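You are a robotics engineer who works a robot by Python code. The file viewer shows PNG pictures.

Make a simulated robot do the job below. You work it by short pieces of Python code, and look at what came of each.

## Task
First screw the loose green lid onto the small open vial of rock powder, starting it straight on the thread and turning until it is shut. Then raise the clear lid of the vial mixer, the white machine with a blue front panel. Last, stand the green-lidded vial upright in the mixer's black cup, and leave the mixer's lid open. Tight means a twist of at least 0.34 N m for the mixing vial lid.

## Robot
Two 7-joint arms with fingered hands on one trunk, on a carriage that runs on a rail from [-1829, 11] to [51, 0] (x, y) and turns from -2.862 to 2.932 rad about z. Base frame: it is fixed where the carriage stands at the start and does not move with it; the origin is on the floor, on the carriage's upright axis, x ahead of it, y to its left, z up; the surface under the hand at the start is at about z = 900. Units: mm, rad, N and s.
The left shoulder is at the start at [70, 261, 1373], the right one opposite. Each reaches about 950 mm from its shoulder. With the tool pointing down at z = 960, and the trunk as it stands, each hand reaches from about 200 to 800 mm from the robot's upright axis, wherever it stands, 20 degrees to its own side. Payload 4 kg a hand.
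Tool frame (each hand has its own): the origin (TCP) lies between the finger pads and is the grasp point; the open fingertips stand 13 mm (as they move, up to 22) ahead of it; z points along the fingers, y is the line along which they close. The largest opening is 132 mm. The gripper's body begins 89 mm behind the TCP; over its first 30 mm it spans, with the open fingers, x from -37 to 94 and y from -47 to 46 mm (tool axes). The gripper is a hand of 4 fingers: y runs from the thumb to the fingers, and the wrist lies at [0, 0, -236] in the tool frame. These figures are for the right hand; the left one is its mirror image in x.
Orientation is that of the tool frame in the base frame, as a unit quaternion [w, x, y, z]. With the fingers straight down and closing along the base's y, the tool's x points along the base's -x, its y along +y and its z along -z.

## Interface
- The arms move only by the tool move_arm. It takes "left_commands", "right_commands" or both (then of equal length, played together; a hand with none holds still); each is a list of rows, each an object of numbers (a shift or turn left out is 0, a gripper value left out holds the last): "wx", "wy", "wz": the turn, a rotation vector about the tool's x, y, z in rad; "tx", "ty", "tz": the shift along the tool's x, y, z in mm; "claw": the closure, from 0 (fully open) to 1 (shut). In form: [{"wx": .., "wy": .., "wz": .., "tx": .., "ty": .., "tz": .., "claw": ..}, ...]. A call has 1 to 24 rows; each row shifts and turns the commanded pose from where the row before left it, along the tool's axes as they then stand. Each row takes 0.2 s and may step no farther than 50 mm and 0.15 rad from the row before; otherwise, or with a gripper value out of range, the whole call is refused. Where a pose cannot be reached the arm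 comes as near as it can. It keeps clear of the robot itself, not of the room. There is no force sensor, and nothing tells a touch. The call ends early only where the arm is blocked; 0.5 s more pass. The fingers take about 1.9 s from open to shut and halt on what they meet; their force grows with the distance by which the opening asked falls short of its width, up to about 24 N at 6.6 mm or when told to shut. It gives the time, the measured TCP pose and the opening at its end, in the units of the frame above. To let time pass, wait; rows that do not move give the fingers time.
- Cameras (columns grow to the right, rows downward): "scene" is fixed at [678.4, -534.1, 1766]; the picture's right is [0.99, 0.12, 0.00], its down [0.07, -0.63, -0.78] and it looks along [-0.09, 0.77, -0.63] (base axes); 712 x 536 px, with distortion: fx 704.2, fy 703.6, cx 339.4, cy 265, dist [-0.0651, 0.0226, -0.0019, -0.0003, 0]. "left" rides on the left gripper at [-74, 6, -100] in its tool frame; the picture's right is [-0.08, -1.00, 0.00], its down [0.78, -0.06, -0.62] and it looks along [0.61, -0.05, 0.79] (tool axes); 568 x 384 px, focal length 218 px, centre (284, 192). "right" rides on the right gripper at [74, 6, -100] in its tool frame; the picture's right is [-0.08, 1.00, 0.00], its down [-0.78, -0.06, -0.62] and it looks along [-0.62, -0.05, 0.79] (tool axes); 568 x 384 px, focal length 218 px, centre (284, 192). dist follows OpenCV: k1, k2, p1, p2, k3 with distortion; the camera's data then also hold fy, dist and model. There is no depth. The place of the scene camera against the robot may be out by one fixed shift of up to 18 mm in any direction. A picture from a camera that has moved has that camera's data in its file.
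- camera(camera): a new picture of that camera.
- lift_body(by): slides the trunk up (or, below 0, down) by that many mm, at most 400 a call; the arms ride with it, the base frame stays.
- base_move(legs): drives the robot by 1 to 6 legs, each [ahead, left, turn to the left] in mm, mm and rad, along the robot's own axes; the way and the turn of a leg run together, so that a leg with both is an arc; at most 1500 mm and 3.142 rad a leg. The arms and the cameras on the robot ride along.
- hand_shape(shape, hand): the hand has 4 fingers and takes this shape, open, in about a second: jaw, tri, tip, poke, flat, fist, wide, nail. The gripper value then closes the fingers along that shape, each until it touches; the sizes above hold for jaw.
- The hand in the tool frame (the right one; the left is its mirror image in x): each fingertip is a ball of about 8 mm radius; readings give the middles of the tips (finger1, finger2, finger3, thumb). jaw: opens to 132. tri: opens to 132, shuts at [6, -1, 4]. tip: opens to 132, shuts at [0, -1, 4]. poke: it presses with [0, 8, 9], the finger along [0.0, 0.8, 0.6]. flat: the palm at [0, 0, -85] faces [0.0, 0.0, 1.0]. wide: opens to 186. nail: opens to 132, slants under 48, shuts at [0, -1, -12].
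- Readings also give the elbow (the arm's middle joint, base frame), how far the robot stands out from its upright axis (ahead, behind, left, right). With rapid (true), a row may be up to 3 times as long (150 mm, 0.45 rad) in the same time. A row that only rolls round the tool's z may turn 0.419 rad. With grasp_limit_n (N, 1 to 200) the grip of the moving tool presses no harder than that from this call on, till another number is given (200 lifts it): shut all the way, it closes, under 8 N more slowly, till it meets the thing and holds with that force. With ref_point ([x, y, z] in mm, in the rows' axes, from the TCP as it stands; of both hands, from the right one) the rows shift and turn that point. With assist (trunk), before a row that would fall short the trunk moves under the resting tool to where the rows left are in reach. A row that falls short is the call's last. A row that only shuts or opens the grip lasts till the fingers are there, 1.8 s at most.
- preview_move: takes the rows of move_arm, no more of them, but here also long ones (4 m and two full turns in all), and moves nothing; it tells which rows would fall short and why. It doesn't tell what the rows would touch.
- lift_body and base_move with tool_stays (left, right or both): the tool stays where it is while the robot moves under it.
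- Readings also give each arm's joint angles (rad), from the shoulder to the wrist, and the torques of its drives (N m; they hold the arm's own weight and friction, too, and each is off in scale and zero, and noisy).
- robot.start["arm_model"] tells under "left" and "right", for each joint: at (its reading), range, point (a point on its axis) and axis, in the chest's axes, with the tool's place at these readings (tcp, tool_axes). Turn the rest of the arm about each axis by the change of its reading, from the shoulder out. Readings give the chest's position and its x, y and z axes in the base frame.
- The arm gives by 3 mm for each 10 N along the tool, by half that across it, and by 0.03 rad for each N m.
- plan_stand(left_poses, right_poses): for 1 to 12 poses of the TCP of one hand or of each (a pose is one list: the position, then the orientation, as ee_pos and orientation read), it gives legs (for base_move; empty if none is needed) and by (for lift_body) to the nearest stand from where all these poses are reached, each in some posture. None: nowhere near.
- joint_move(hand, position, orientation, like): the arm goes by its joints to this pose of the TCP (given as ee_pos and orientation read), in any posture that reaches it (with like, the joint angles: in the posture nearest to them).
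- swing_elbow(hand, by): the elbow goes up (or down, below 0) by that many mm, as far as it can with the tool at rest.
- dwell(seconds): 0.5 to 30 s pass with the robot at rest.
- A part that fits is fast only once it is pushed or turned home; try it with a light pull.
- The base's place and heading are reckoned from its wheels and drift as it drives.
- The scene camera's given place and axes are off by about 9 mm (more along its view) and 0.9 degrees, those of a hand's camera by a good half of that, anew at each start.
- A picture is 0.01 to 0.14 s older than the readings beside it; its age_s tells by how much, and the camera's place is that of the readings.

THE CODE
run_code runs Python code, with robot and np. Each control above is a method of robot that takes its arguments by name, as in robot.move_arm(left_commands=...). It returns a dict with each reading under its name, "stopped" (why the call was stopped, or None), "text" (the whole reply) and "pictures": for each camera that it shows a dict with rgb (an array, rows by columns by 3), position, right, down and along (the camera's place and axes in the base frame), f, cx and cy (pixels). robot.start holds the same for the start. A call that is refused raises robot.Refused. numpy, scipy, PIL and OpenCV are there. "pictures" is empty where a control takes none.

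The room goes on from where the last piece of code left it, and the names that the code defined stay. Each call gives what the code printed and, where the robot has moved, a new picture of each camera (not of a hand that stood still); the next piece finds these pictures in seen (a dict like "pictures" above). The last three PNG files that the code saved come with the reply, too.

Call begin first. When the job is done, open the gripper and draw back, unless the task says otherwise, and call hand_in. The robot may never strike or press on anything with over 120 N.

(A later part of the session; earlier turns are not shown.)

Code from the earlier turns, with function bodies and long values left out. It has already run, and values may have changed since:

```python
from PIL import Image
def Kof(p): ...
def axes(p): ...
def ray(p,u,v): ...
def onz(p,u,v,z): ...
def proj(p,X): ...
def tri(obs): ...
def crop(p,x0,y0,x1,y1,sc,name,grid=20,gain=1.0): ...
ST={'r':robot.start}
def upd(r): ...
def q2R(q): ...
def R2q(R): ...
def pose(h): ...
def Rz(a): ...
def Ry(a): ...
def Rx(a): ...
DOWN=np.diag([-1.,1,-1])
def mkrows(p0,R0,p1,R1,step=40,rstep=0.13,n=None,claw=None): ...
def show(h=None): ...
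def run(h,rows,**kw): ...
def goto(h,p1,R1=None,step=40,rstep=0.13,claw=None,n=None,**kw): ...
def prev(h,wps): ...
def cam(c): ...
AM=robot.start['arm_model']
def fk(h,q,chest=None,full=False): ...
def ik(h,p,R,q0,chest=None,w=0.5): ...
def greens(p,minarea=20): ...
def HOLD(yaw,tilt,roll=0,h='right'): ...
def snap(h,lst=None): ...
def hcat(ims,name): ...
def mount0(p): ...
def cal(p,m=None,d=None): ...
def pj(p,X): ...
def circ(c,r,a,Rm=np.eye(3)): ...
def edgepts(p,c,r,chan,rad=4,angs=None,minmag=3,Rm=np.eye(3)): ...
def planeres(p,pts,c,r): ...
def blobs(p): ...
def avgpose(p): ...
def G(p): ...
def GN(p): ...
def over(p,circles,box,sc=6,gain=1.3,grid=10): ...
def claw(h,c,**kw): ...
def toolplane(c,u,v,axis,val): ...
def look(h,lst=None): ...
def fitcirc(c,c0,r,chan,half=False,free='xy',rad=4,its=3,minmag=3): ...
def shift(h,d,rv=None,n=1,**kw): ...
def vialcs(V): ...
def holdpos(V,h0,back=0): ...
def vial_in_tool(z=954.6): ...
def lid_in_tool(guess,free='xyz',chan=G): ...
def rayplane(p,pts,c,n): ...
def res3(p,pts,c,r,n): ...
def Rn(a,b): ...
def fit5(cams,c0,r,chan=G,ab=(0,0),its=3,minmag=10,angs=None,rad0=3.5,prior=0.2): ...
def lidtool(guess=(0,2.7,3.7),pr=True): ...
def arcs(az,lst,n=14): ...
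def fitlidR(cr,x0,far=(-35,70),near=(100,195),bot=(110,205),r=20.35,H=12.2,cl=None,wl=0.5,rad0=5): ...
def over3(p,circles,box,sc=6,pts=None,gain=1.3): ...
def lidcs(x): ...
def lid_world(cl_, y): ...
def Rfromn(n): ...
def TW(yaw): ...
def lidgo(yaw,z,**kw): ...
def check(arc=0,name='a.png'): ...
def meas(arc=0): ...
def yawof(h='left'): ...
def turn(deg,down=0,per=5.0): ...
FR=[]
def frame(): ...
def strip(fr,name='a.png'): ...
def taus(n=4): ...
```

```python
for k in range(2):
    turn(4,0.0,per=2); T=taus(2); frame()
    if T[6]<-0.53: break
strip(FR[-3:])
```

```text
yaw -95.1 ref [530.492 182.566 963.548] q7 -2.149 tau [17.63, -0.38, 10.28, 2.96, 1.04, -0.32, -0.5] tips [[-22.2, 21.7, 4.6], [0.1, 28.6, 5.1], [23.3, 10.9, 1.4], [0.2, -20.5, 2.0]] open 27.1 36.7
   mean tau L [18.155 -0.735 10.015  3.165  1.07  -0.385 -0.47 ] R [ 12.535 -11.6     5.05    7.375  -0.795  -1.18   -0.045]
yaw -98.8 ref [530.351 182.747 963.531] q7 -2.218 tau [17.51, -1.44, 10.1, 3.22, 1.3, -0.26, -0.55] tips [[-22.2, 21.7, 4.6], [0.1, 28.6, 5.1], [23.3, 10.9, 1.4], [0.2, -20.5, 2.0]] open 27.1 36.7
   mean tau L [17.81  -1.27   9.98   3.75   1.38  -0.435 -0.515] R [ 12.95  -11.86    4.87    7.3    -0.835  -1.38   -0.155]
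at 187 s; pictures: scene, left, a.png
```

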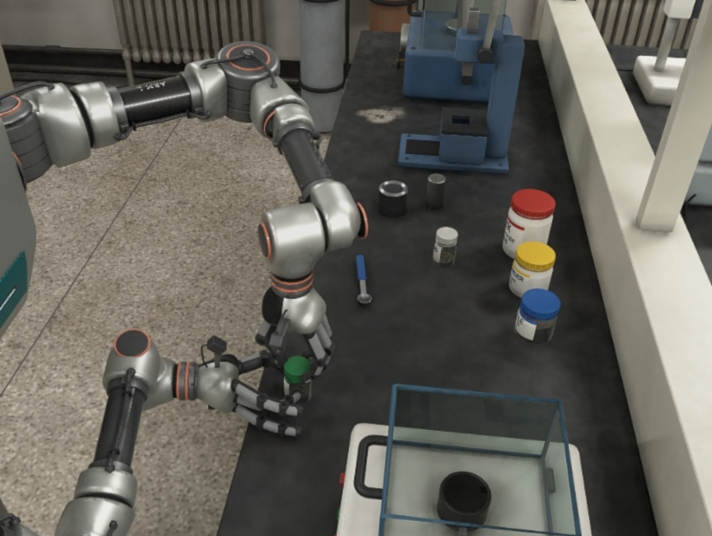

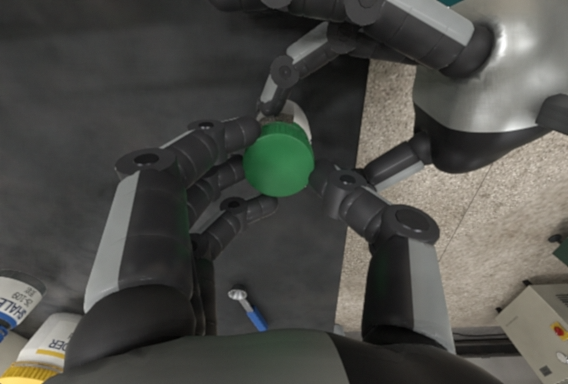

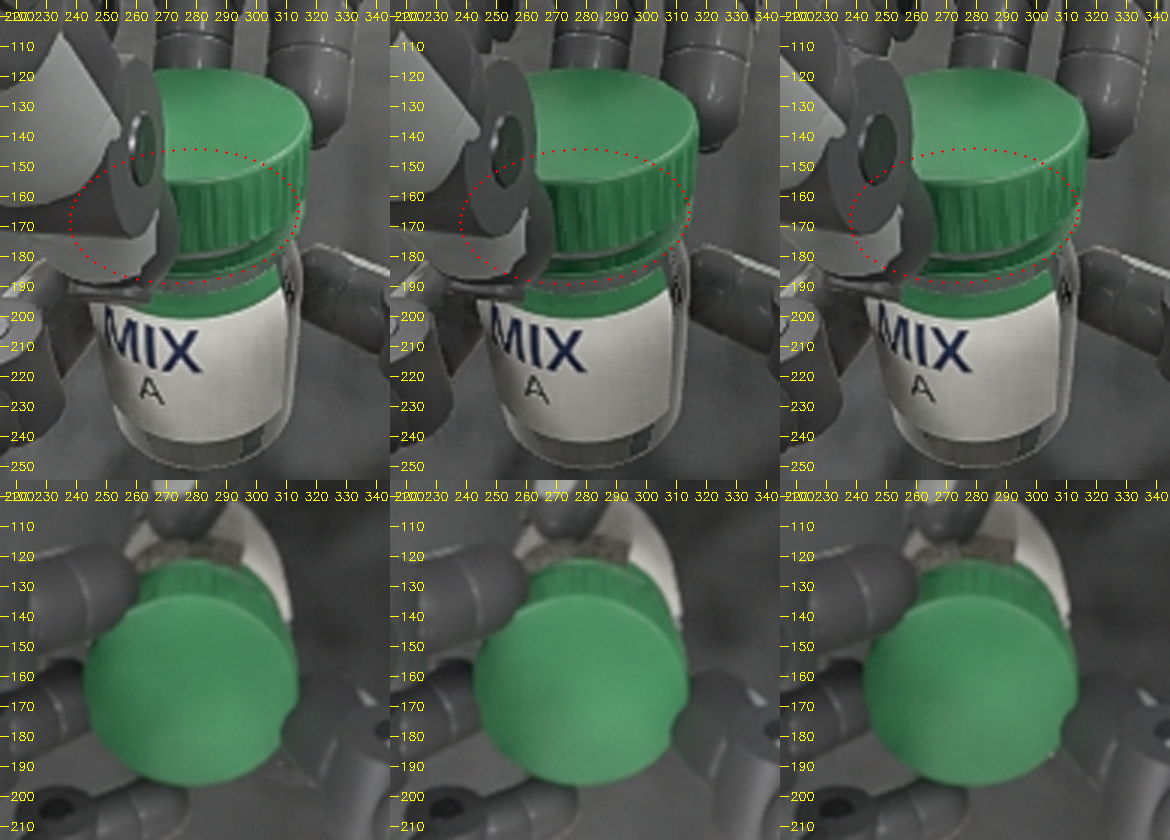

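```python
run('left',[{'claw':v} for v in (0.95,0.9,0.85,0.8,0.77,0.74,0.71,0.68,0.65,0.62,0.59,0.56,0.53,0.5)]); print(ST['r']['left_fingertips']); taus(3)
shift('left',[0,0,45],n=4)
cr_=look('right'); cl_=look('left')
xl,pts=fitlidR(cr_,np.r_[531,182.3,971.5,0,0],far=(-80,80),near=(105,255),bot=(110,250),r=20.7,H=12.7)
hcat([over3(cr_,[(xl[:3],20.7,(255,0,0),Rn(*xl[3:]))],(215,100,345,260),sc=6),crop(cr_,50,40,130,115,10,'/tmp/t.bmp',gain=1.2),crop(cr_,195,20,260,95,8,'/tmp/t.bmp',gain=1.2)],'a.png')
```

```text
[[-23.2, 41.1, 5.1], [1.1, 41.4, 4.9], [22.6, 41.3, 5.3], [-0.5, -41.7, 3.5]]
   mean tau L [18.257  0.58   9.663  2.01   0.797 -0.033  0.03 ] R [ 12.8   -10.89    6.017   7.36   -1.157  -0.273   0.04 ]
lidR [534.409 181.146 969.818] normal deg [ 0.103 -0.014] 20 20 19 0.21 bottom [534.386 181.149 957.118]
at 194 s; pictures: scene, left
```

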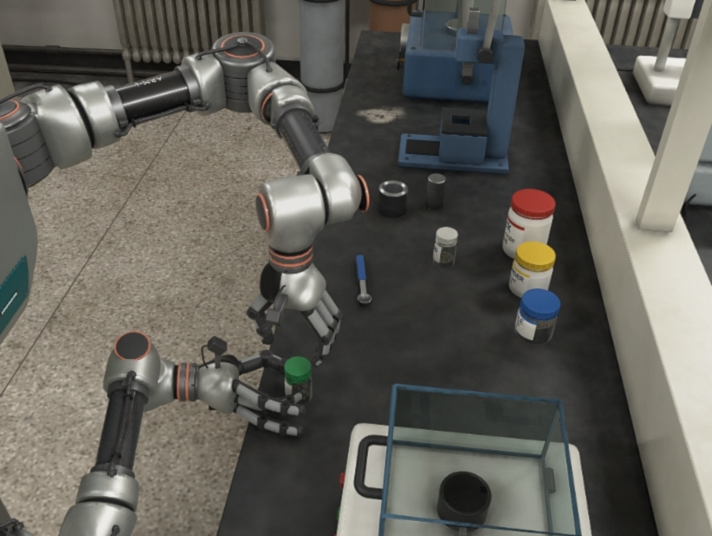

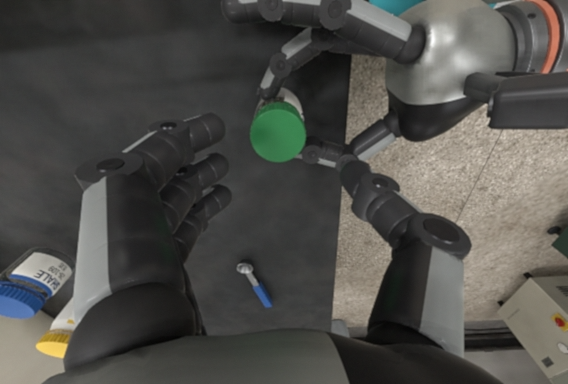

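View /workdir/runs/start0/a.png

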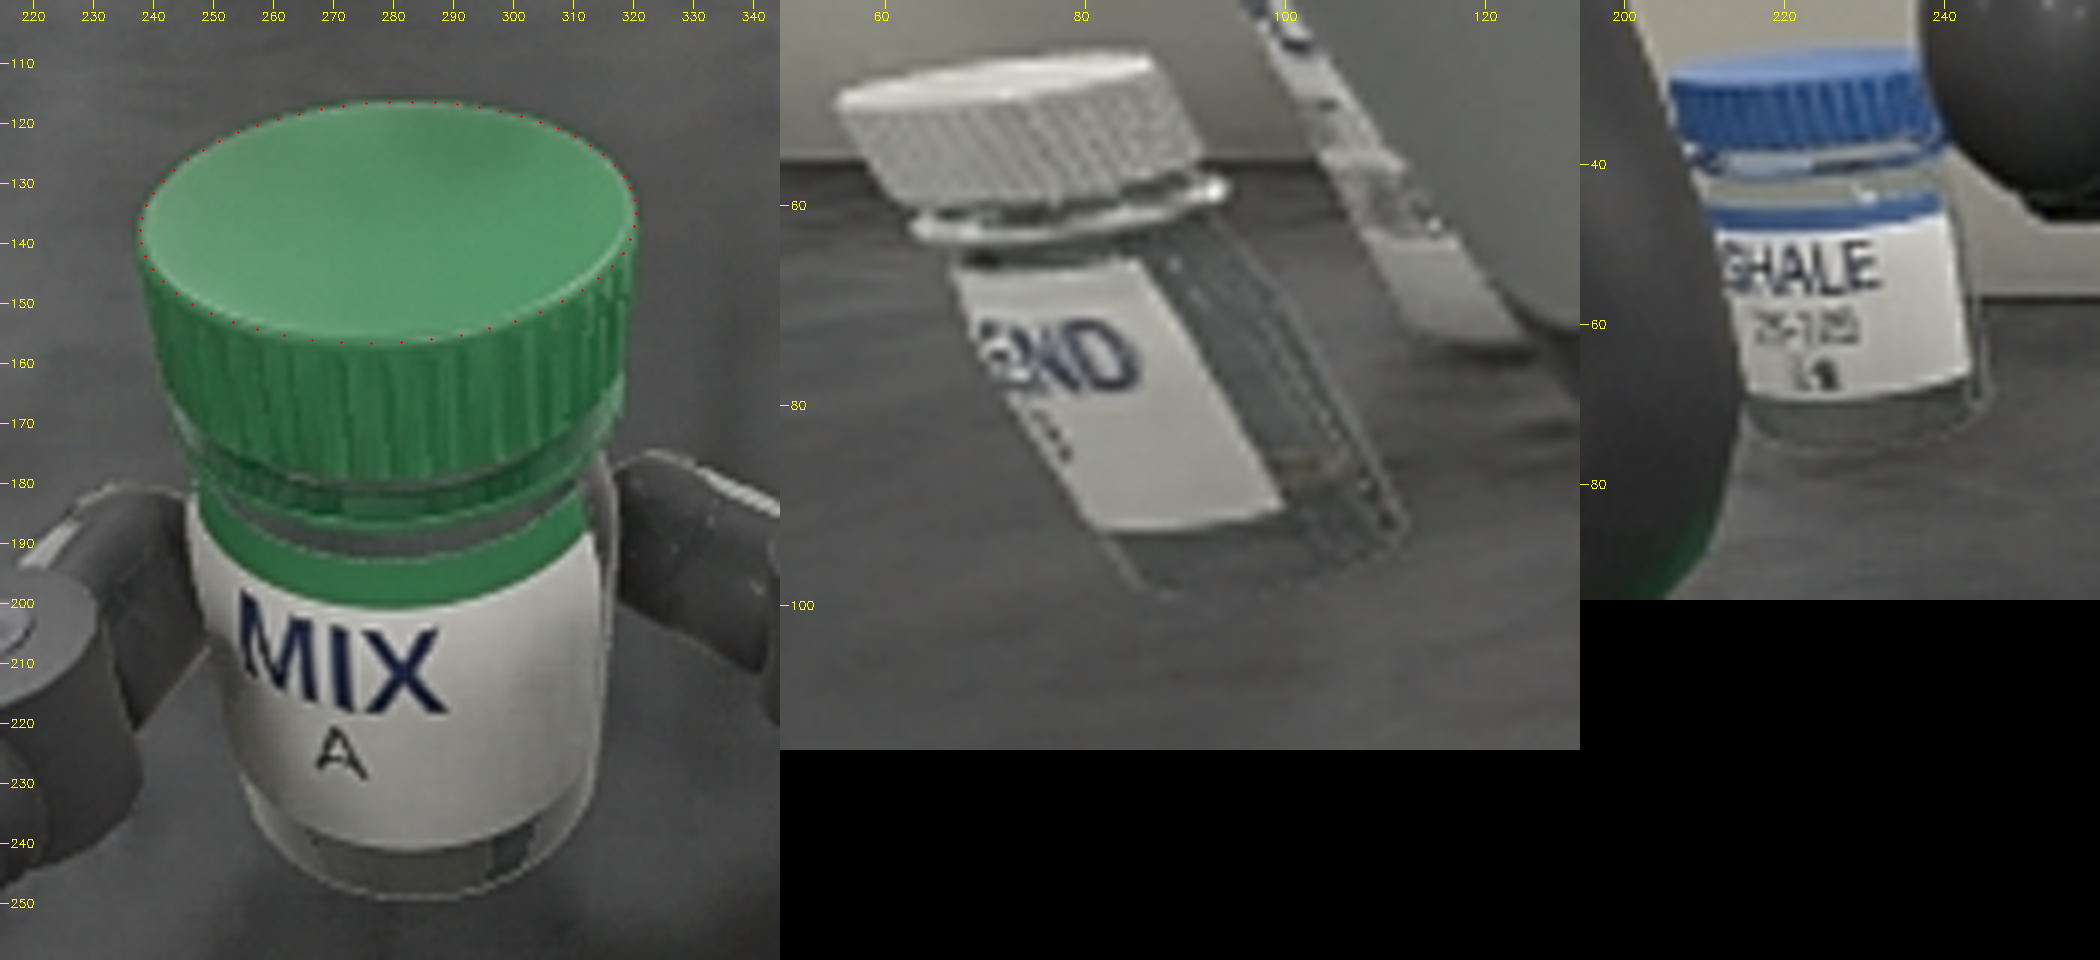

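```python
shift('left',[20,60,80],n=4)
run('right',[{'claw':v} for v in (0.95,0.9,0.85,0.8,0.77,0.74,0.72,0.70,0.68,0.66,0.63,0.6,0.56,0.52,0.48,0.44,0.4)]); print(ST['r']['right_fingertips'])
cr_=look('right'); xl,pts=fitlidR(cr_,xl,far=(-80,80),near=(105,255),bot=(110,250),r=20.7,H=12.7)
run('right',[{'tz':-12,'tx':2}]*5)
shift('right',[0,0,110],n=5)
goto('left',[600,380,1120],Rz(20)@DOWN)
show()
```

```text
[[23.3, 99.1, -9.4], [-0.4, 46.3, 5.0], [-23.2, 101.4, -12.2], [0.0, -49.7, 3.0]]
lidR [534.563 180.793 969.687] normal deg [-0.008 -0.481] 20 20 15 0.2 bottom [534.564 180.899 956.988]
goto left err [-0.6  0.5  0.3] rot err deg [-0.093 -0.133  0.394]
left pos [ 599.4  380.5 1120.3] z [ 0.002 -0.002 -1.   ] y [-0.348  0.937 -0.002] open 65.4 
   q [1.883, 1.033, -1.801, 1.541, -1.415, 1.611, -0.723] tau [17.03, -3.18, 9.82, 0.32, 0.66, 0.13, 0.05] elb [321.2, 565.8, 1337.9]
right pos [ 469.5  168.  1058.2] z [ 0.975  0.203 -0.088] y [ 0.207 -0.978  0.036] open 77.2 
   q [0.565, -0.096, -1.457, 2.122, 2.279, 1.695, -0.625] tau [11.43, -10.93, 4.69, 7.19, -1.05, -0.54, 0.08] elb [313.4, -193.4, 969.7]
t 207.2 stopped None chest [45.0, 0.7, 1278.5] base [44.1, 1.9, 0.001]
at 207 s; pictures: scene, right, left
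```

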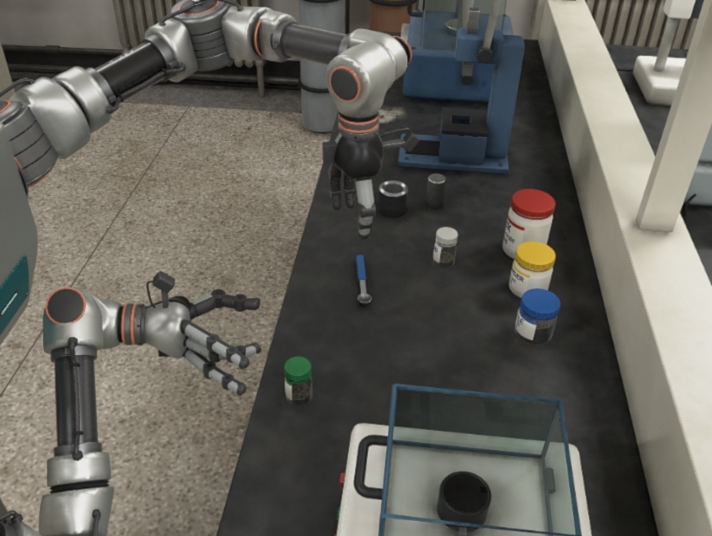

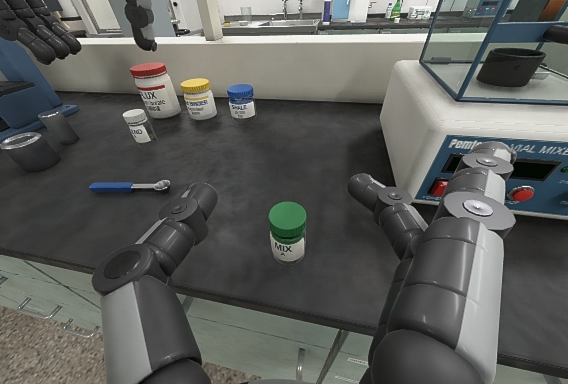

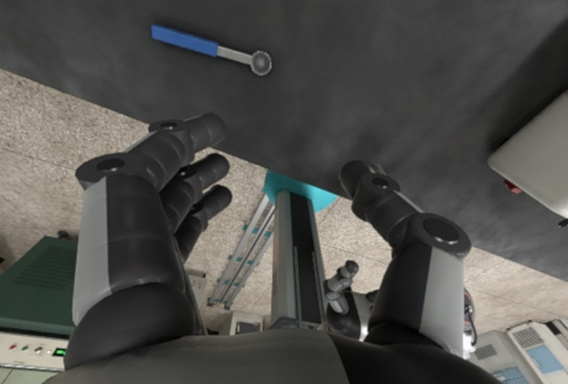

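```python
VM=[]
goto('right',[540,120,1150],HOLD(10,8,0),step=30)
r=upd(robot.hand_shape(shape='jaw',hand='right'))
for p,R in [([590,50,1160],HOLD(-10,10,0)),([590,-85,1170],HOLD(0,10,0)),([590,-190,1170],HOLD(20,10,0)),([640,-85,1240],HOLD(0,25,0))]:
    r=goto('right',p,R,step=30,rstep=0.1); look('right',VM); print(ST['r']['right_joint angles'],ST['r']['right_elbow'])
    if r['stopped']: break
Image.fromarray(np.vstack([np.hstack([v['rgb'] for v in VM[0:2]]),np.hstack([v['rgb'] for v in VM[2:4]])])).save('a.png')
```

```text
goto right err [ 0.3 -0.5  0.6] rot err deg [0.296 0.087 0.147]
goto right err [-1.  -0.4  1. ] rot err deg [-0.126  0.356 -0.166]
[0.562, -0.185, -0.96, 2.166, 2.25, 1.777, -0.962] [324.0, -168.9, 981.4]
goto right err [2.2 0.7 1.3] rot err deg [ 0.028 -0.183  0.323]
[0.609, 0.288, -0.719, 2.508, 2.819, 1.716, -0.915] [344.5, -344.4, 993.7]
goto right err [  2.8 101.1   0. ] rot err deg [  0.13   -0.329 -19.193]
[0.642, 0.33, -0.737, 2.512, 2.855, 1.723, -0.871] [349.2, -361.5, 1004.3]
goto right err [ 0.1  3.  -1.7] rot err deg [-0.018  0.418  0.668]
[0.689, -0.202, -0.272, 2.327, 2.836, 1.923, -1.513] [372.2, -176.8, 1015.2]
at 215 s; pictures: scene, right, a.png
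```

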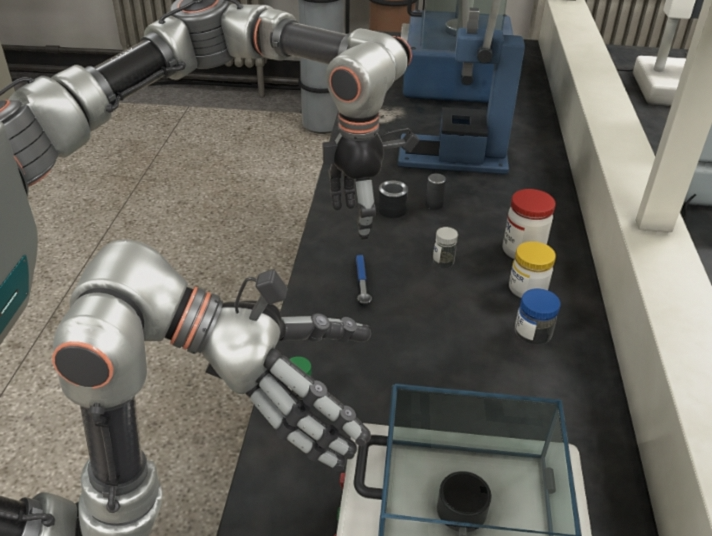

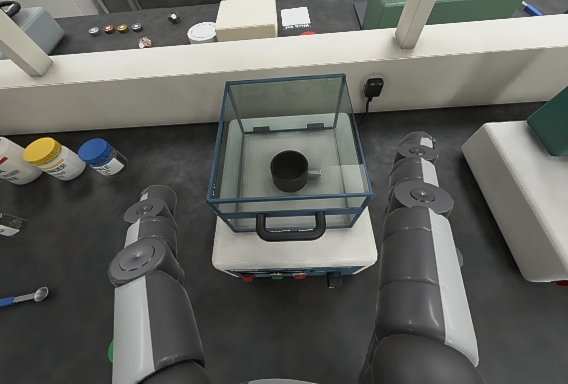

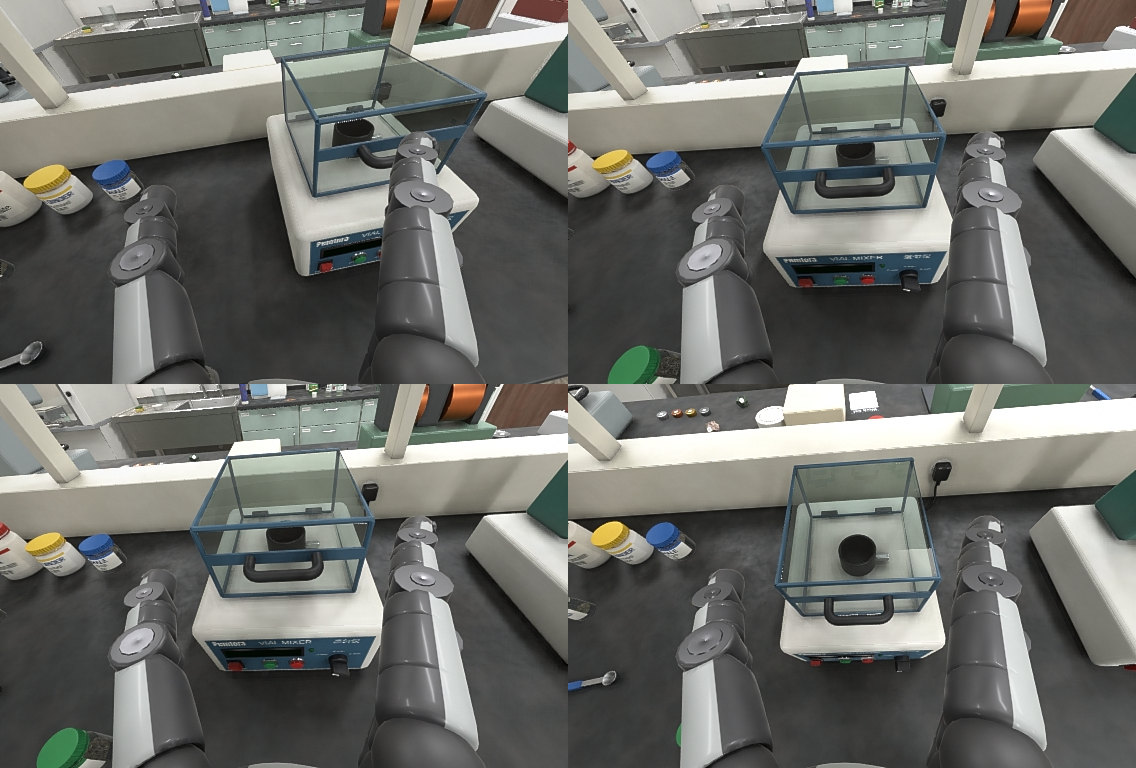

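```python
crop(cal(VM[0]),265,30,505,220,6,'a.png',gain=1.2,grid=10)
crop(cal(VM[1]),185,50,395,230,6,'b.png',gain=1.2,grid=10)
crop(cal(VM[3]),195,60,385,260,6,'c.png',gain=1.2,grid=10)
```

```text
at 215 s; pictures: a.png, b.png, c.png
```

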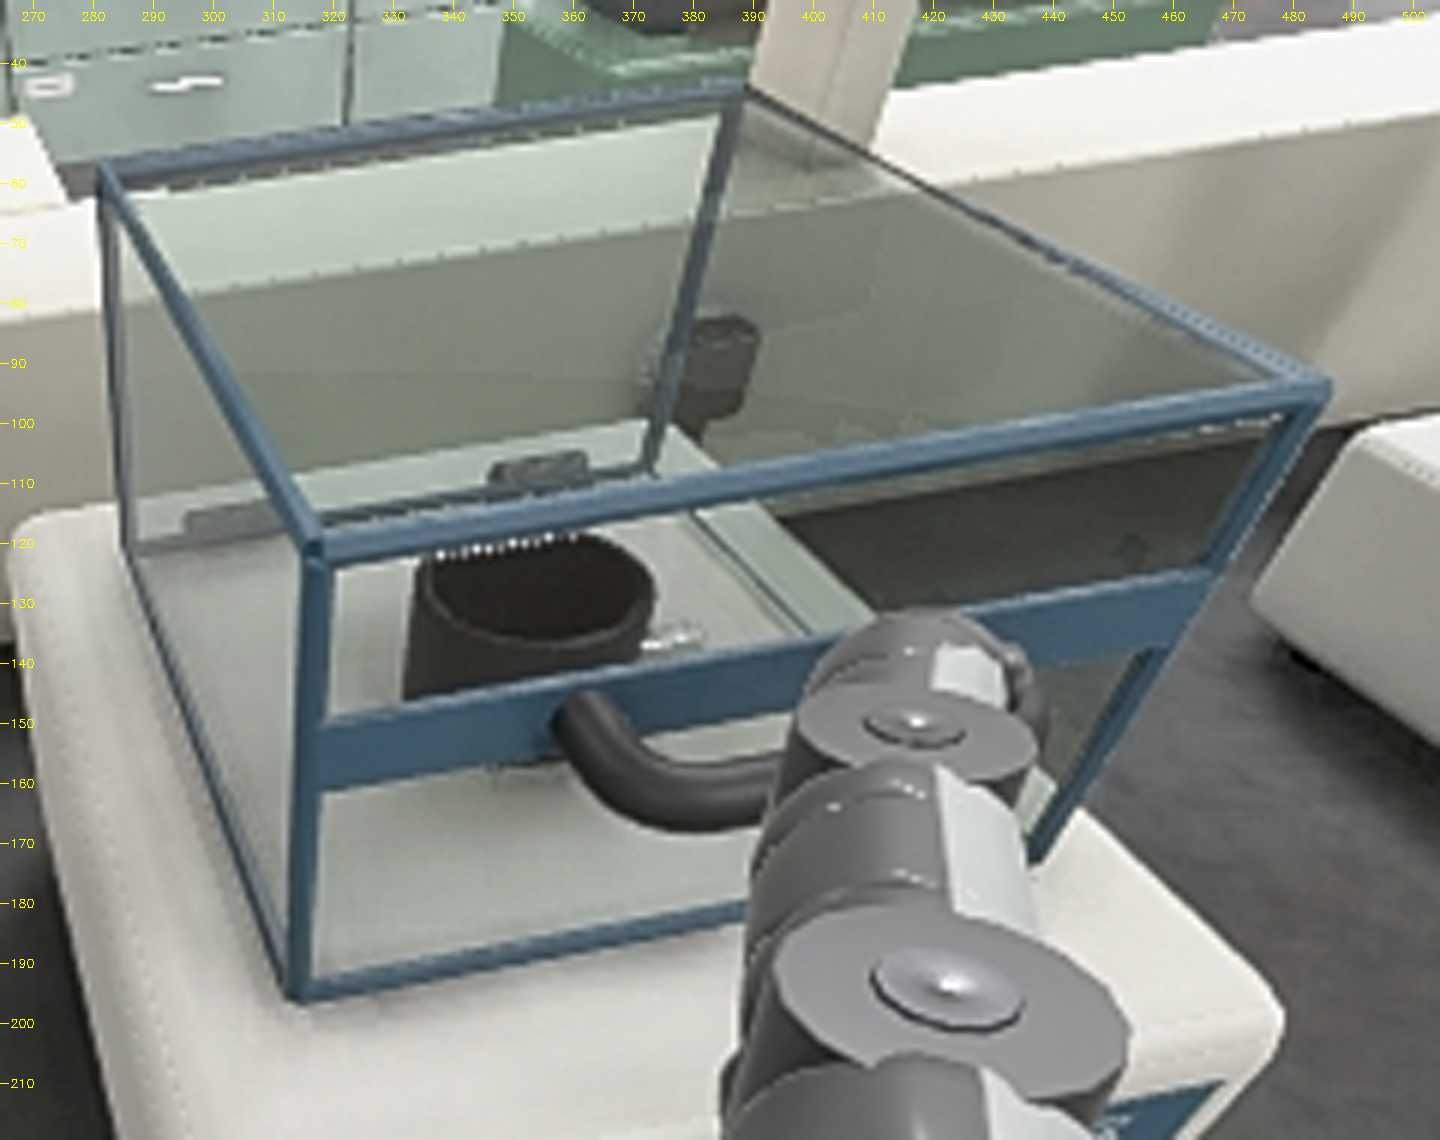

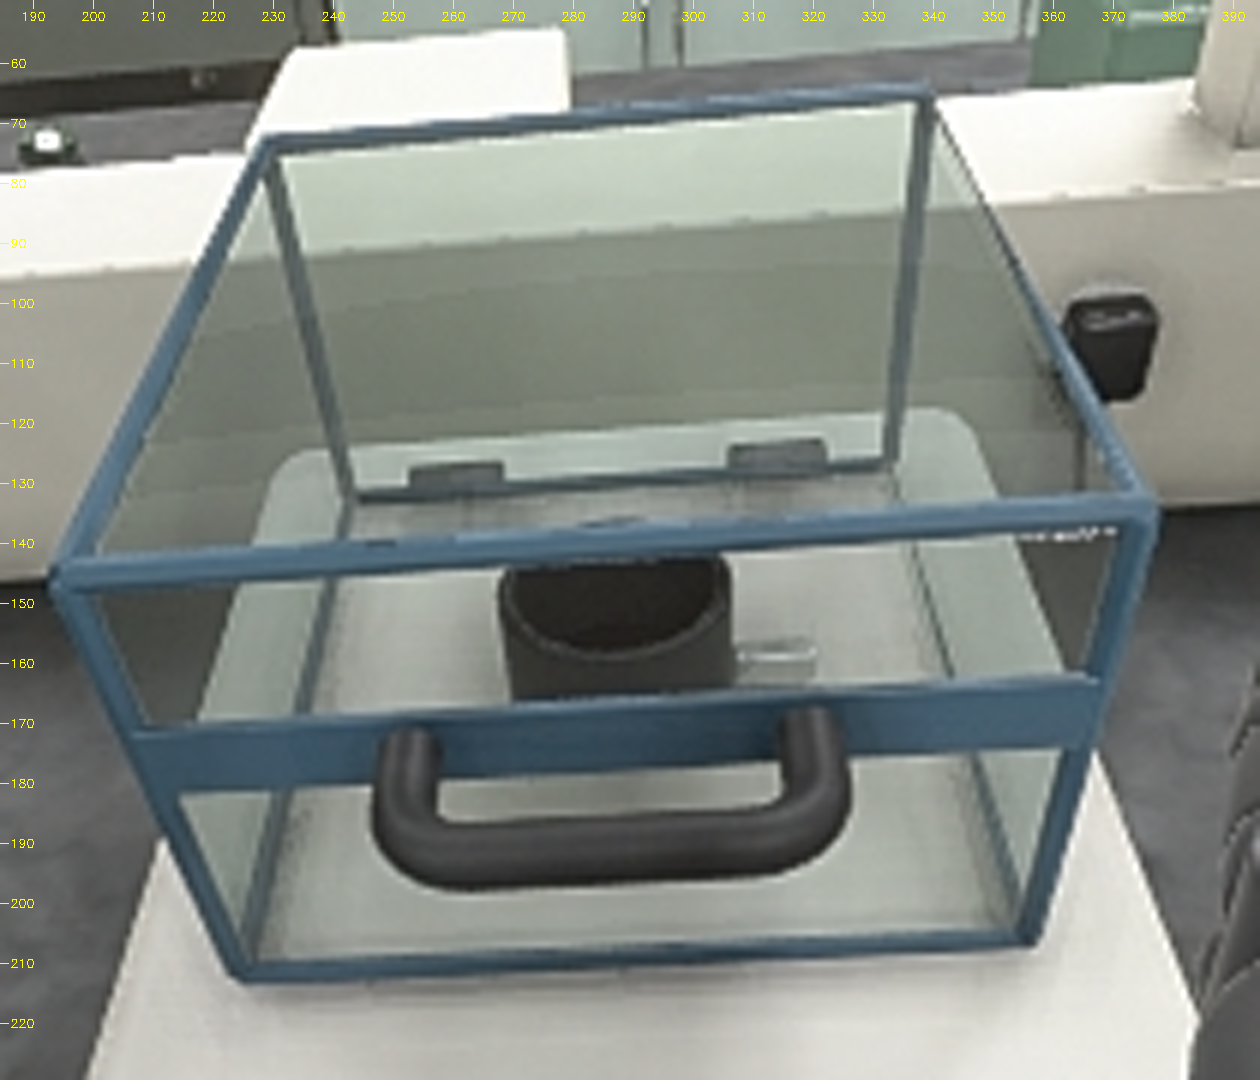

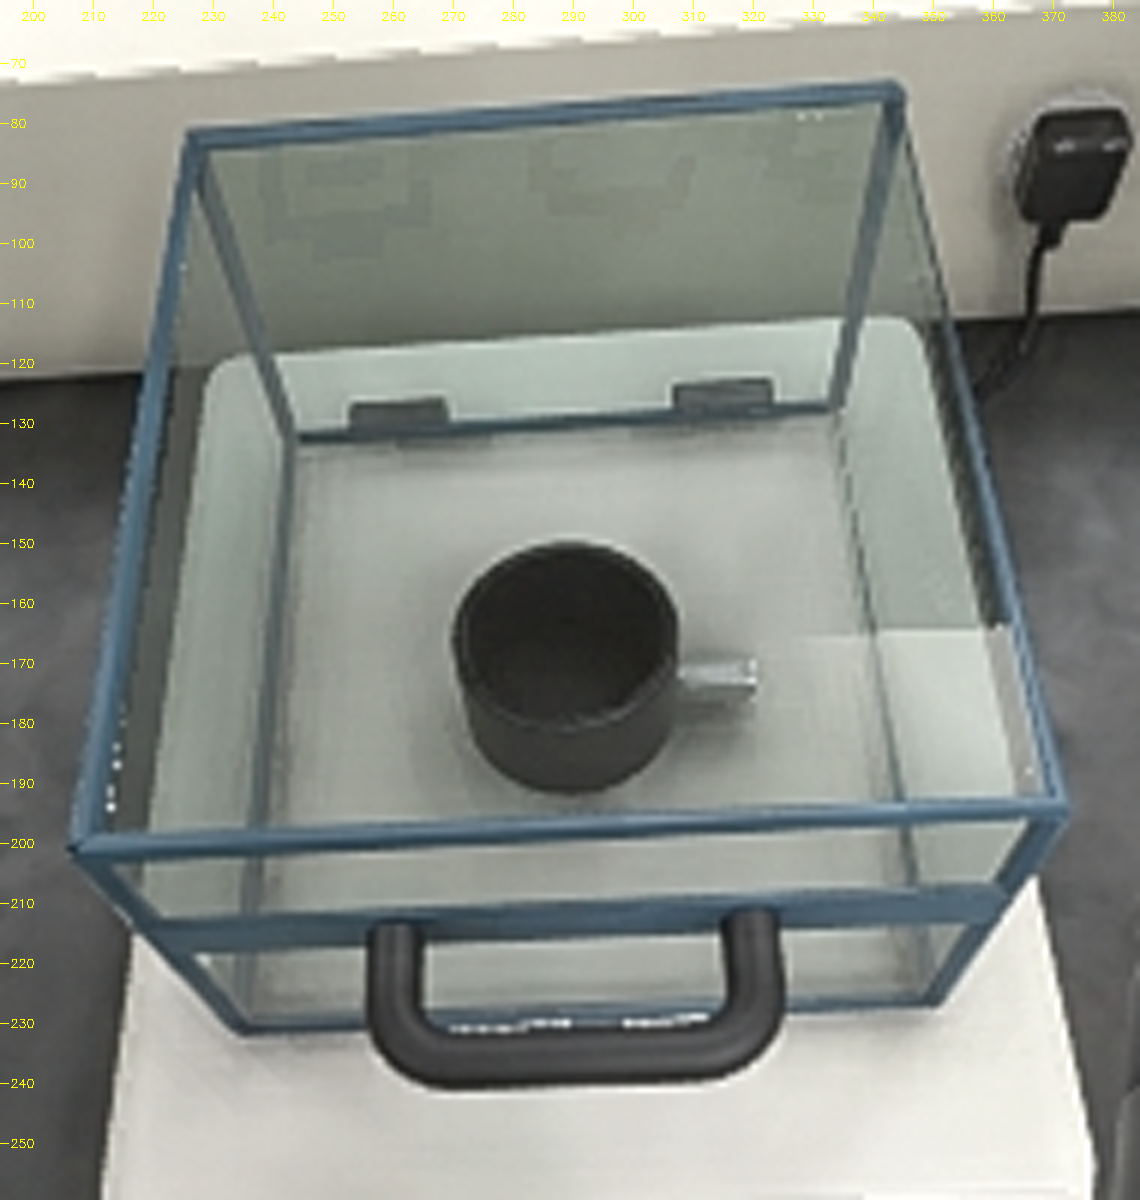

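```python
A,B,C=cal(VM[0]),cal(VM[1]),cal(VM[3])
pts={
'topFL':[(A,317,119.5),(B,195,145.5),(C,208,200.5)],
'topFR':[(A,484,94.5),(B,375,134),(C,370.5,193)],
'topBL':[(A,282,58),(B,229,73.5),(C,227,82.5)],
'topBR':[(A,387.5,44.5),(B,338.5,65.5),(C,343.5,75)],
'botFL':[(A,314,195),(B,225,211.5),(C,235,230.7)],
'botFR':[(B,355.5,206),(C,350,226),(A,436,172)],
'botBR':[(A,372.5,108),(B,332.5,127),(C,333,127.5)],
'botBL':[(A,286,120),(B,243,132.5),(C,243,132.5)],
'hingeR':[(A,354.5,108),(B,314,125.7),(C,315,125.5)],
'hingeL':[(A,304,116.5),(B,260.5,129.3),(C,261,128.7)],
'rootL':[(A,361,149),(B,253,174),(C,260.5,216)],
'rootR':[(B,319,171),(C,319.5,214)],
'barmid':[(B,287,191.3),(C,290,235.6)],
'cup':[(A,354,127.5),(B,287,148),(C,288.7,165.3)],
}
MX={}
for k,o in pts.items():
    X,e=tri(o); MX[k]=X; print(k,X,np.round(e,1))
print('cup radius',np.linalg.norm(onz(C,270,165.3,MX['cup'][2])-onz(C,307.5,165.3,MX['cup'][2]))/2)
print('bar dia',10.4/218.5*((MX['barmid']-C['position'])@C['along']))
```

```text
topFL [ 681.491    0.569 1151.166] [0.5 1.  0.9]
topFR [ 680.642 -167.893 1150.566] [1.5 0.5 1.9]
topBL [ 868.696   -1.314 1150.588] [0.6 0.6 1.2]
topBR [ 866.727 -167.66  1150.12 ] [1.4 0.5 1.9]
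botFL [ 680.941   -0.339 1047.056] [0.5 0.6 0.6]
botFR [ 680.409 -167.854 1046.669] [0.4 1.  0.6]
botBR [ 866.211 -167.715 1047.316] [1.9 0.8 2.6]
botBL [ 867.645   -1.302 1048.531] [0.6 1.3 1.3]
hingeR [ 872.773 -134.816 1048.884] [1.2 0.6 1.8]
hingeL [ 871.749  -35.166 1049.468] [1.9 0.3 2.1]
rootL [ 677.357  -48.579 1112.002] [0.8 1.1 0.7]
rootR [ 676.019 -118.062 1113.231] [0.6 0.6]
barmid [ 652.623  -83.44  1110.145] [1.4 1.4]
cup [ 768.864  -84.455 1077.576] [1.5 0.5 2. ]
cup radius 28.472923439052195
bar dia 11.84053281661949
at 215 s; pictures: none, as the robot has not moved
```

```python
HG=np.array([872.,-83.5,1049.]); BAR0=np.array([651.,-83.5,1111.3])
def barpos(th): return HG+Ry(th)@(BAR0-HG)
def HR(alpha,up):  # z forward tilted down by alpha; up=+1: fingers above the bar
    R=np.array([[0,0,1.],[up,0,0],[0,up,0]]); return Ry(alpha)@R
print(barpos(100),np.linalg.det(HR(0,1)),np.linalg.det(HR(0,-1)))
def alpha(th): return 25+0.32*th
def ikh(h,p,R,q0,head,cz,bx=45,w=2):
    Hh=Rz(np.degrees(head)); c=np.array([bx,0,cz])
    return ik(h,Hh.T@(p-c),Hh.T@R,q0,np.zeros(3),w=w)
def margin(h,q):
    rg=np.array(AM[h]['range']); return np.minimum(q-rg[:,0],rg[:,1]-q)
for h,heads,q0 in (('left',(-0.5,-0.7,-0.9),np.array(ST['r']['left_joint angles'])),('right',(0.3,0.5),np.array([2.0,0.6,-1.5,1.9,2.2,-1.5,-0.1]))):
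  for head in heads:
    for cz in (1300,1400):
      for up in (1,-1):
        q=q0.copy()
        for a in (90,70,50,35):
            q,e=ikh(h,BAR0+[-30,0,60],HR(a,up),q,head,cz)
        out=[];qs=[]
        for th in range(0,111,10):
            R=HR(alpha(th),up); q,e=ikh(h,barpos(th)-R@[0,0,4],R,q,head,cz); out.append((e,margin(h,q).min())); qs.append(q)
        out=np.array(out); print(h,head,cz,up,'maxerr',out[:,0].max().round(1),'minmargin',out[:,1].min().round(2),'q0',qs[0].round(1),'q100',qs[10].round(1))
```

```text
[ 971.73   -83.5   1255.824] 1.0 1.0
left -0.5 1300 1 maxerr 15.3 minmargin 0.0 q0 [ 1.9  0.4 -2.   2.2 -2.4  1.9 -0.9] q100 [ 1.9  0.4 -1.7  0.4 -1.8  1.3 -2.6]
left -0.5 1300 -1 maxerr 16.3 minmargin 0.0 q0 [ 2.   0.3 -2.2  2.1 -2.3  1.7  2.4] q100 [ 1.9  0.3 -1.9  0.4 -1.6  1.3  0.6]
left -0.5 1400 1 maxerr 6.1 minmargin 0.0 q0 [ 1.7  0.4 -2.1  2.1 -2.6  1.8 -0.8] q100 [ 1.7  0.4 -1.7  0.6 -1.8  1.2 -2.4]
left -0.5 1400 -1 maxerr 6.3 minmargin 0.0 q0 [ 1.7  0.3 -2.2  2.  -2.5  1.8  2.4] q100 [ 1.8  0.4 -1.9  0.6 -1.7  1.2  0.7]
left -0.7 1300 1 maxerr 0.0 minmargin 0.02 q0 [ 1.9  0.7 -2.   2.3 -2.4  2.  -0.9] q100 [ 2.   0.8 -1.8  0.9 -1.8  1.4 -2.4]
left -0.7 1300 -1 maxerr 0.0 minmargin 0.1 q0 [ 2.   0.6 -2.2  2.3 -2.4  1.9  2.4] q100 [ 2.   0.8 -2.   0.8 -1.7  1.3  0.8]
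left -0.7 1400 1 maxerr 0.0 minmargin 0.04 q0 [ 1.6  0.6 -2.1  2.2 -2.6  2.  -0.8] q100 [ 1.8  0.8 -1.9  1.  -1.8  1.2 -2.3]
left -0.7 1400 -1 maxerr 0.0 minmargin 0.07 q0 [ 1.7  0.6 -2.2  2.2 -2.6  1.9  2.4] q100 [ 1.9  0.8 -1.9  1.  -1.8  1.2  0.9]
left -0.9 1300 1 maxerr 0.0 minmargin 0.0 q0 [ 2.   0.9 -2.3  2.5 -2.4  2.  -0.7] q100 [ 2.3  1.1 -2.2  1.1 -1.7  1.4 -2.3]
left -0.9 1300 -1 maxerr 0.0 minmargin 0.0 q0 [ 2.   0.9 -2.3  2.5 -2.4  2.   2.4] q100 [ 2.3  1.1 -2.2  1.1 -1.7  1.4  0.8]
left -0.9 1400 1 maxerr 0.0 minmargin 0.0 q0 [ 1.7  0.8 -2.4  2.4 -2.6  2.  -0.6] q100 [ 2.2  1.1 -2.2  1.2 -1.8  1.2 -2.2]
left -0.9 1400 -1 maxerr 0.0 minmargin 0.0 q0 [ 1.7  0.8 -2.4  2.4 -2.6  2.   2.6] q100 [ 2.2  1.1 -2.2  1.2 -1.8  1.2  1. ]
right 0.3 1300 1 maxerr 7.3 minmargin 0.03 q0 [ 1.   0.9 -1.5  2.5 -0.1 -1.9  1.6] q100 [ 1.6  0.4 -1.2  0.9  0.9 -1.5  0.7]
right 0.3 1300 -1 maxerr 7.3 minmargin 0.03 q0 [ 1.   0.9 -1.5  2.5 -0.1 -1.9 -1.5] q100 [ 1.6  0.4 -1.2  0.9  0.9 -1.5 -2.4]
right 0.3 1400 1 maxerr 0.1 minmargin 0.14 q0 [ 1.   0.9 -1.9  2.3 -0.2 -1.7  1.9] q100 [ 1.6  0.5 -1.4  1.1  1.1 -1.3  0.9]
right 0.3 1400 -1 maxerr 0.1 minmargin 0.14 q0 [ 1.   0.9 -1.9  2.3 -0.2 -1.7 -1.2] q100 [ 1.6  0.5 -1.4  1.1  1.1 -1.3 -2.2]
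right 0.5 1300 1 maxerr 0.0 minmargin 0.01 q0 [ 0.1 -0.4 -0.   2.5 -0.7 -1.4 -0. ] q100 [ 1.4  0.1  0.3  1.  -0.4 -1.7  0.1]
right 0.5 1300 -1 maxerr 26.3 minmargin 0.0 q0 [ 0.1 -0.1 -0.2  2.5 -0.7 -1.5 -2.8] q100 [ 1.3  0.2  0.1  1.  -0.2 -1.8 -2.9]
right 0.5 1400 1 maxerr 0.0 minmargin 0.04 q0 [-0.2 -0.4 -0.   2.4 -0.6 -1.   0.2] q100 [ 1.1  0.1  0.3  1.1 -0.3 -1.7  0.1]
right 0.5 1400 -1 maxerr 0.0 minmargin 0.0 q0 [-0.2 -0.2 -0.1  2.3 -0.7 -1.1 -2.8] q100 [ 1.1  0.2  0.1  1.1 -0.2 -1.7 -2.9]
at 215 s; pictures: none, as the robot has not moved
```

```python
def alpha(th): return 35+0.3*th
h='left'
for head in (-0.7,-0.8,-0.9):
    for cz in (1380,1440):
        q=np.array(ST['r']['left_joint angles'])
        for a in (90,70,50,35):
            q,e=ikh(h,BAR0+[-30,0,60],HR(a,1),q,head,cz)
        q,e=ikh(h,BAR0-HR(35,1)@[0,0,45],HR(35,1),q,head,cz); print(head,cz,'pre',q.round(2),round(e,1))
        for th in range(0,111,10):
            R=HR(alpha(th),1); q,e=ikh(h,barpos(th)-R@[0,0,1],R,q,head,cz)
            if th in (0,50,100,110): print('    ',th,q.round(2),round(e,1),margin(h,q).min().round(2))
        q=np.array(ST['r']['left_joint angles'])
        for p in ([533,181,965],[769,-84,1115]):
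            q,e=ikh(h,np.array(p,float),Rz(90)@DOWN,q,head,cz); print('    carry',q.round(2),round(e,1))
```

```text
-0.7 1380 pre [ 1.75  0.68 -2.01  2.32 -2.38  1.92 -0.83] 0.0
     0 [ 1.74  0.74 -2.07  2.24 -2.47  1.81 -0.89] 0.0 0.2
     50 [ 2.03  1.   -1.9   1.82 -2.01  1.52 -1.64] 0.0 0.49
     100 [ 1.82  0.75 -1.78  0.74 -1.69  1.34 -2.45] 0.0 0.56
     110 [ 1.73  0.58 -1.73  0.31 -1.62  1.33 -2.71] 0.1 0.27
    carry [ 1.76  1.79 -2.33  2.2  -1.97  1.15  1.21] 0.1
    carry [ 1.77  0.93 -1.99  1.31 -1.38  1.35  1.04] 0.0
-0.7 1440 pre [ 1.62  0.65 -2.07  2.25 -2.51  1.9  -0.77] 0.0
     0 [ 1.61  0.69 -2.11  2.16 -2.58  1.78 -0.82] 0.0 0.23
     50 [ 1.95  0.99 -1.95  1.85 -2.09  1.44 -1.55] 0.0 0.56
     100 [ 1.75  0.77 -1.81  0.78 -1.69  1.24 -2.4 ] 0.0 0.61
     110 [ 1.65  0.61 -1.75  0.37 -1.6   1.24 -2.66] 0.0 0.34
    carry [ 1.51  1.6  -2.31  2.09 -2.04  0.9   1.35] 0.1
    carry [ 1.65  0.91 -1.97  1.28 -1.43  1.26  1.04] 0.0
-0.8 1380 pre [ 1.74  0.82 -2.01  2.4  -2.39  1.98 -0.8 ] 0.0
     0 [ 1.73  0.88 -2.08  2.32 -2.49  1.86 -0.87] 0.0 0.15
     50 [ 2.07  1.17 -1.9   1.91 -2.04  1.59 -1.65] 0.0 0.42
     100 [ 1.88  0.94 -1.82  0.89 -1.73  1.36 -2.39] 0.0 0.61
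     110 [ 1.79  0.82 -1.78  0.57 -1.65  1.34 -2.59] 0.0 0.41
    carry [ 1.91  2.11 -2.36  2.24 -2.03  1.31  1.06] 0.1
    carry [ 1.84  1.1  -2.05  1.41 -1.41  1.35  1.07] 0.0
-0.8 1440 pre [ 1.6   0.78 -2.07  2.33 -2.53  1.95 -0.74] 0.0
     0 [ 1.6   0.83 -2.13  2.24 -2.61  1.83 -0.79] 0.0 0.18
     50 [ 1.98  1.16 -1.96  1.94 -2.13  1.5  -1.55] 0.0 0.51
     100 [ 1.8   0.96 -1.86  0.93 -1.71  1.26 -2.34] 0.0 0.66
     110 [ 1.7   0.84 -1.81  0.61 -1.62  1.24 -2.55] 0.0 0.45
    carry [ 1.87  1.93 -2.57  2.12 -2.09  1.04  1.19] 0.1
    carry [ 1.79  1.06 -2.18  1.39 -1.38  1.19  1.06] 0.0
-0.9 1380 pre [ 1.78  0.93 -2.08  2.47 -2.39  2.01 -0.75] 0.0
     0 [ 1.78  1.01 -2.15  2.4  -2.5   1.89 -0.83] 0.0 0.12
     50 [ 2.17  1.34 -1.96  1.99 -2.07  1.65 -1.67] 0.0 0.36
     100 [ 1.99  1.12 -1.92  1.01 -1.74  1.38 -2.36] 0.0 0.63
     110 [ 1.88  1.02 -1.89  0.73 -1.64  1.34 -2.53] 0.0 0.47
    carry [ 1.89  2.35 -2.28  2.25 -2.05  1.36  0.93] 0.1
    carry [ 1.87  1.28 -2.04  1.5  -1.47  1.4   1.09] 0.0
-0.9 1440 pre [ 1.58  0.91 -2.08  2.41 -2.56  2.   -0.72] 0.0
     0 [ 1.58  0.97 -2.13  2.32 -2.64  1.87 -0.78] 0.0 0.14
     50 [ 2.    1.35 -1.94  2.02 -2.16  1.57 -1.59] 0.0 0.44
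     100 [ 1.85  1.14 -1.88  1.04 -1.76  1.28 -2.31] 0.0 0.69
     110 [ 1.75  1.04 -1.84  0.77 -1.65  1.24 -2.49] 0.0 0.51
    carry [ 2.01  2.38 -2.47  2.14 -2.17  1.3   0.89] 0.1
    carry [ 1.83  1.24 -2.18  1.47 -1.44  1.22  1.08] 0.0
at 215 s; pictures: none, as the robot has not moved
```

```python
r=upd(robot.lift_body(by=140)); print(r['stopped'])
goto('left',[500,330,1270],Rz(90)@DOWN)
r=upd(robot.base_move(legs=[[0,0,-0.7]])); show(); print(r['chest axes'])
```

```text
None
goto left err [-1.7  0.3  2.2] rot err deg [ 0.     0.    -0.243]
left pos [ 604.4  -39.1 1270.6] z [-0.003  0.001 -1.   ] y [-0.764  0.645  0.003] open 65.4 
   q [1.993, 1.131, -1.84, 1.929, -1.361, 1.621, 0.771] tau [13.85, -4.29, 9.35, -0.2, 0.79, 0.12, 0.06] elb [607.6, 294.9, 1484.7]
right pos [ 447.6 -448.  1378.4] z [ 0.696 -0.578 -0.426] y [-0.639 -0.769 -0.   ] open 131.6 
   q [0.693, -0.206, -0.271, 2.327, 2.831, 1.923, -1.517] tau [17.07, -6.5, 0.9, 2.76, -0.13, -1.06, 0.07] elb [182.4, -344.0, 1157.5]
t 222.4 stopped None chest [45.9, -0.1, 1415.6] base [43.3, 1.5, -0.698]
[[0.7669, -0.6417, -0.0002], [0.6417, 0.7669, 0.0005], [-0.0002, -0.0005, 1.0]]
at 222 s; pictures: scene, right, left
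```

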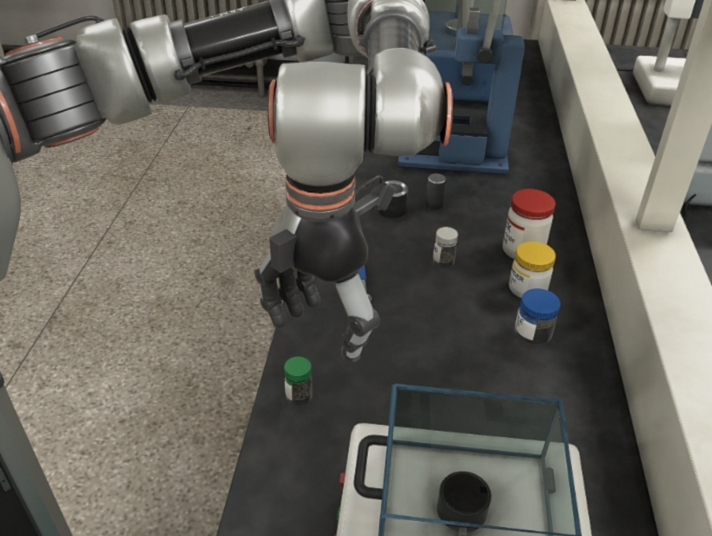

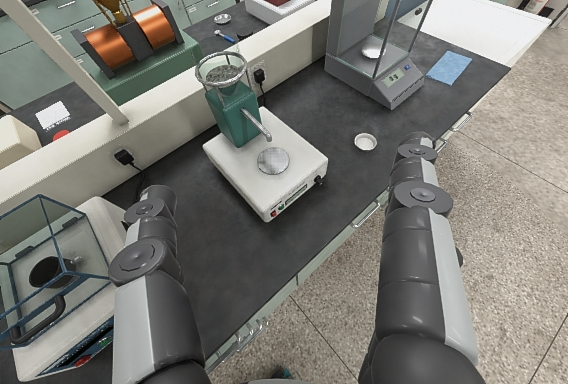

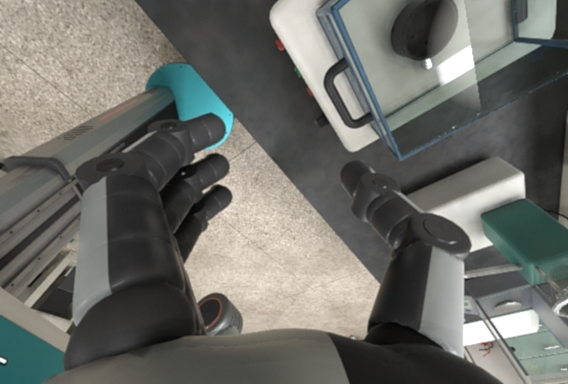

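```python
VN=[]; look('left',VN)
goto('left',[640,-60,1260],Rz(-20)@DOWN); look('left',VN)
r=upd(robot.hand_shape(shape='tip',hand='left'))
goto('left',[690,-83,1240],HR(90,1)); look('left',VN)
goto('left',[640,-83,1190],HR(60,1),step=25,rstep=0.1); look('left',VN)
claw('left',0.8,grasp_limit_n=10); upd(robot.dwell(seconds=1)); print(ST['r']['left_fingertips'])
goto('left',BAR0-HR(35,1)@[0,0,50],HR(35,1),step=20,rstep=0.08); look('left',VN); show('left')
Image.fromarray(np.vstack([np.hstack([v['rgb'] for v in VN[1:3]]),np.hstack([v['rgb'] for v in VN[3:5]])])).save('a.png')
```

```text
goto left err [2.1 0.2 1.2] rot err deg [-0.133 -0.093 -0.394]
goto left err [0.2 0.7 0.7] rot err deg [ 0.405  0.081 -0.081]
goto left err [-2.2 -0.6 -1.4] rot err deg [-0.533 -0.333  0.109]
left claw 0.8 open 25.6 [[-22.7, 99.9, -9.0], [0.8, 17.6, 4.5], [22.1, 98.9, -8.8], [-0.4, -21.7, 3.0]] None
[[-22.7, 101.6, -10.0], [-0.4, 20.4, 5.3], [23.2, 97.6, -7.8], [0.1, -22.8, 4.3]]
goto left err [ 0.858  1.6   -0.879] rot err deg [ 0.1   -0.124  0.509]
left pos [ 610.9  -81.9 1139.1] z [ 0.82   0.008 -0.572] y [0.572 0.004 0.82 ] open 26.3 
   q [1.745, 0.6, -2.122, 2.281, -2.395, 1.876, -0.71] tau [16.87, 0.31, 7.62, 2.12, 0.09, 0.59, 0.02] elb [634.8, 91.0, 1453.8]
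t 235.4 stopped None chest [47.6, 0.1, 1414.3] base [43.3, 1.5, -0.698]
at 235 s; pictures: scene, left, a.png
```

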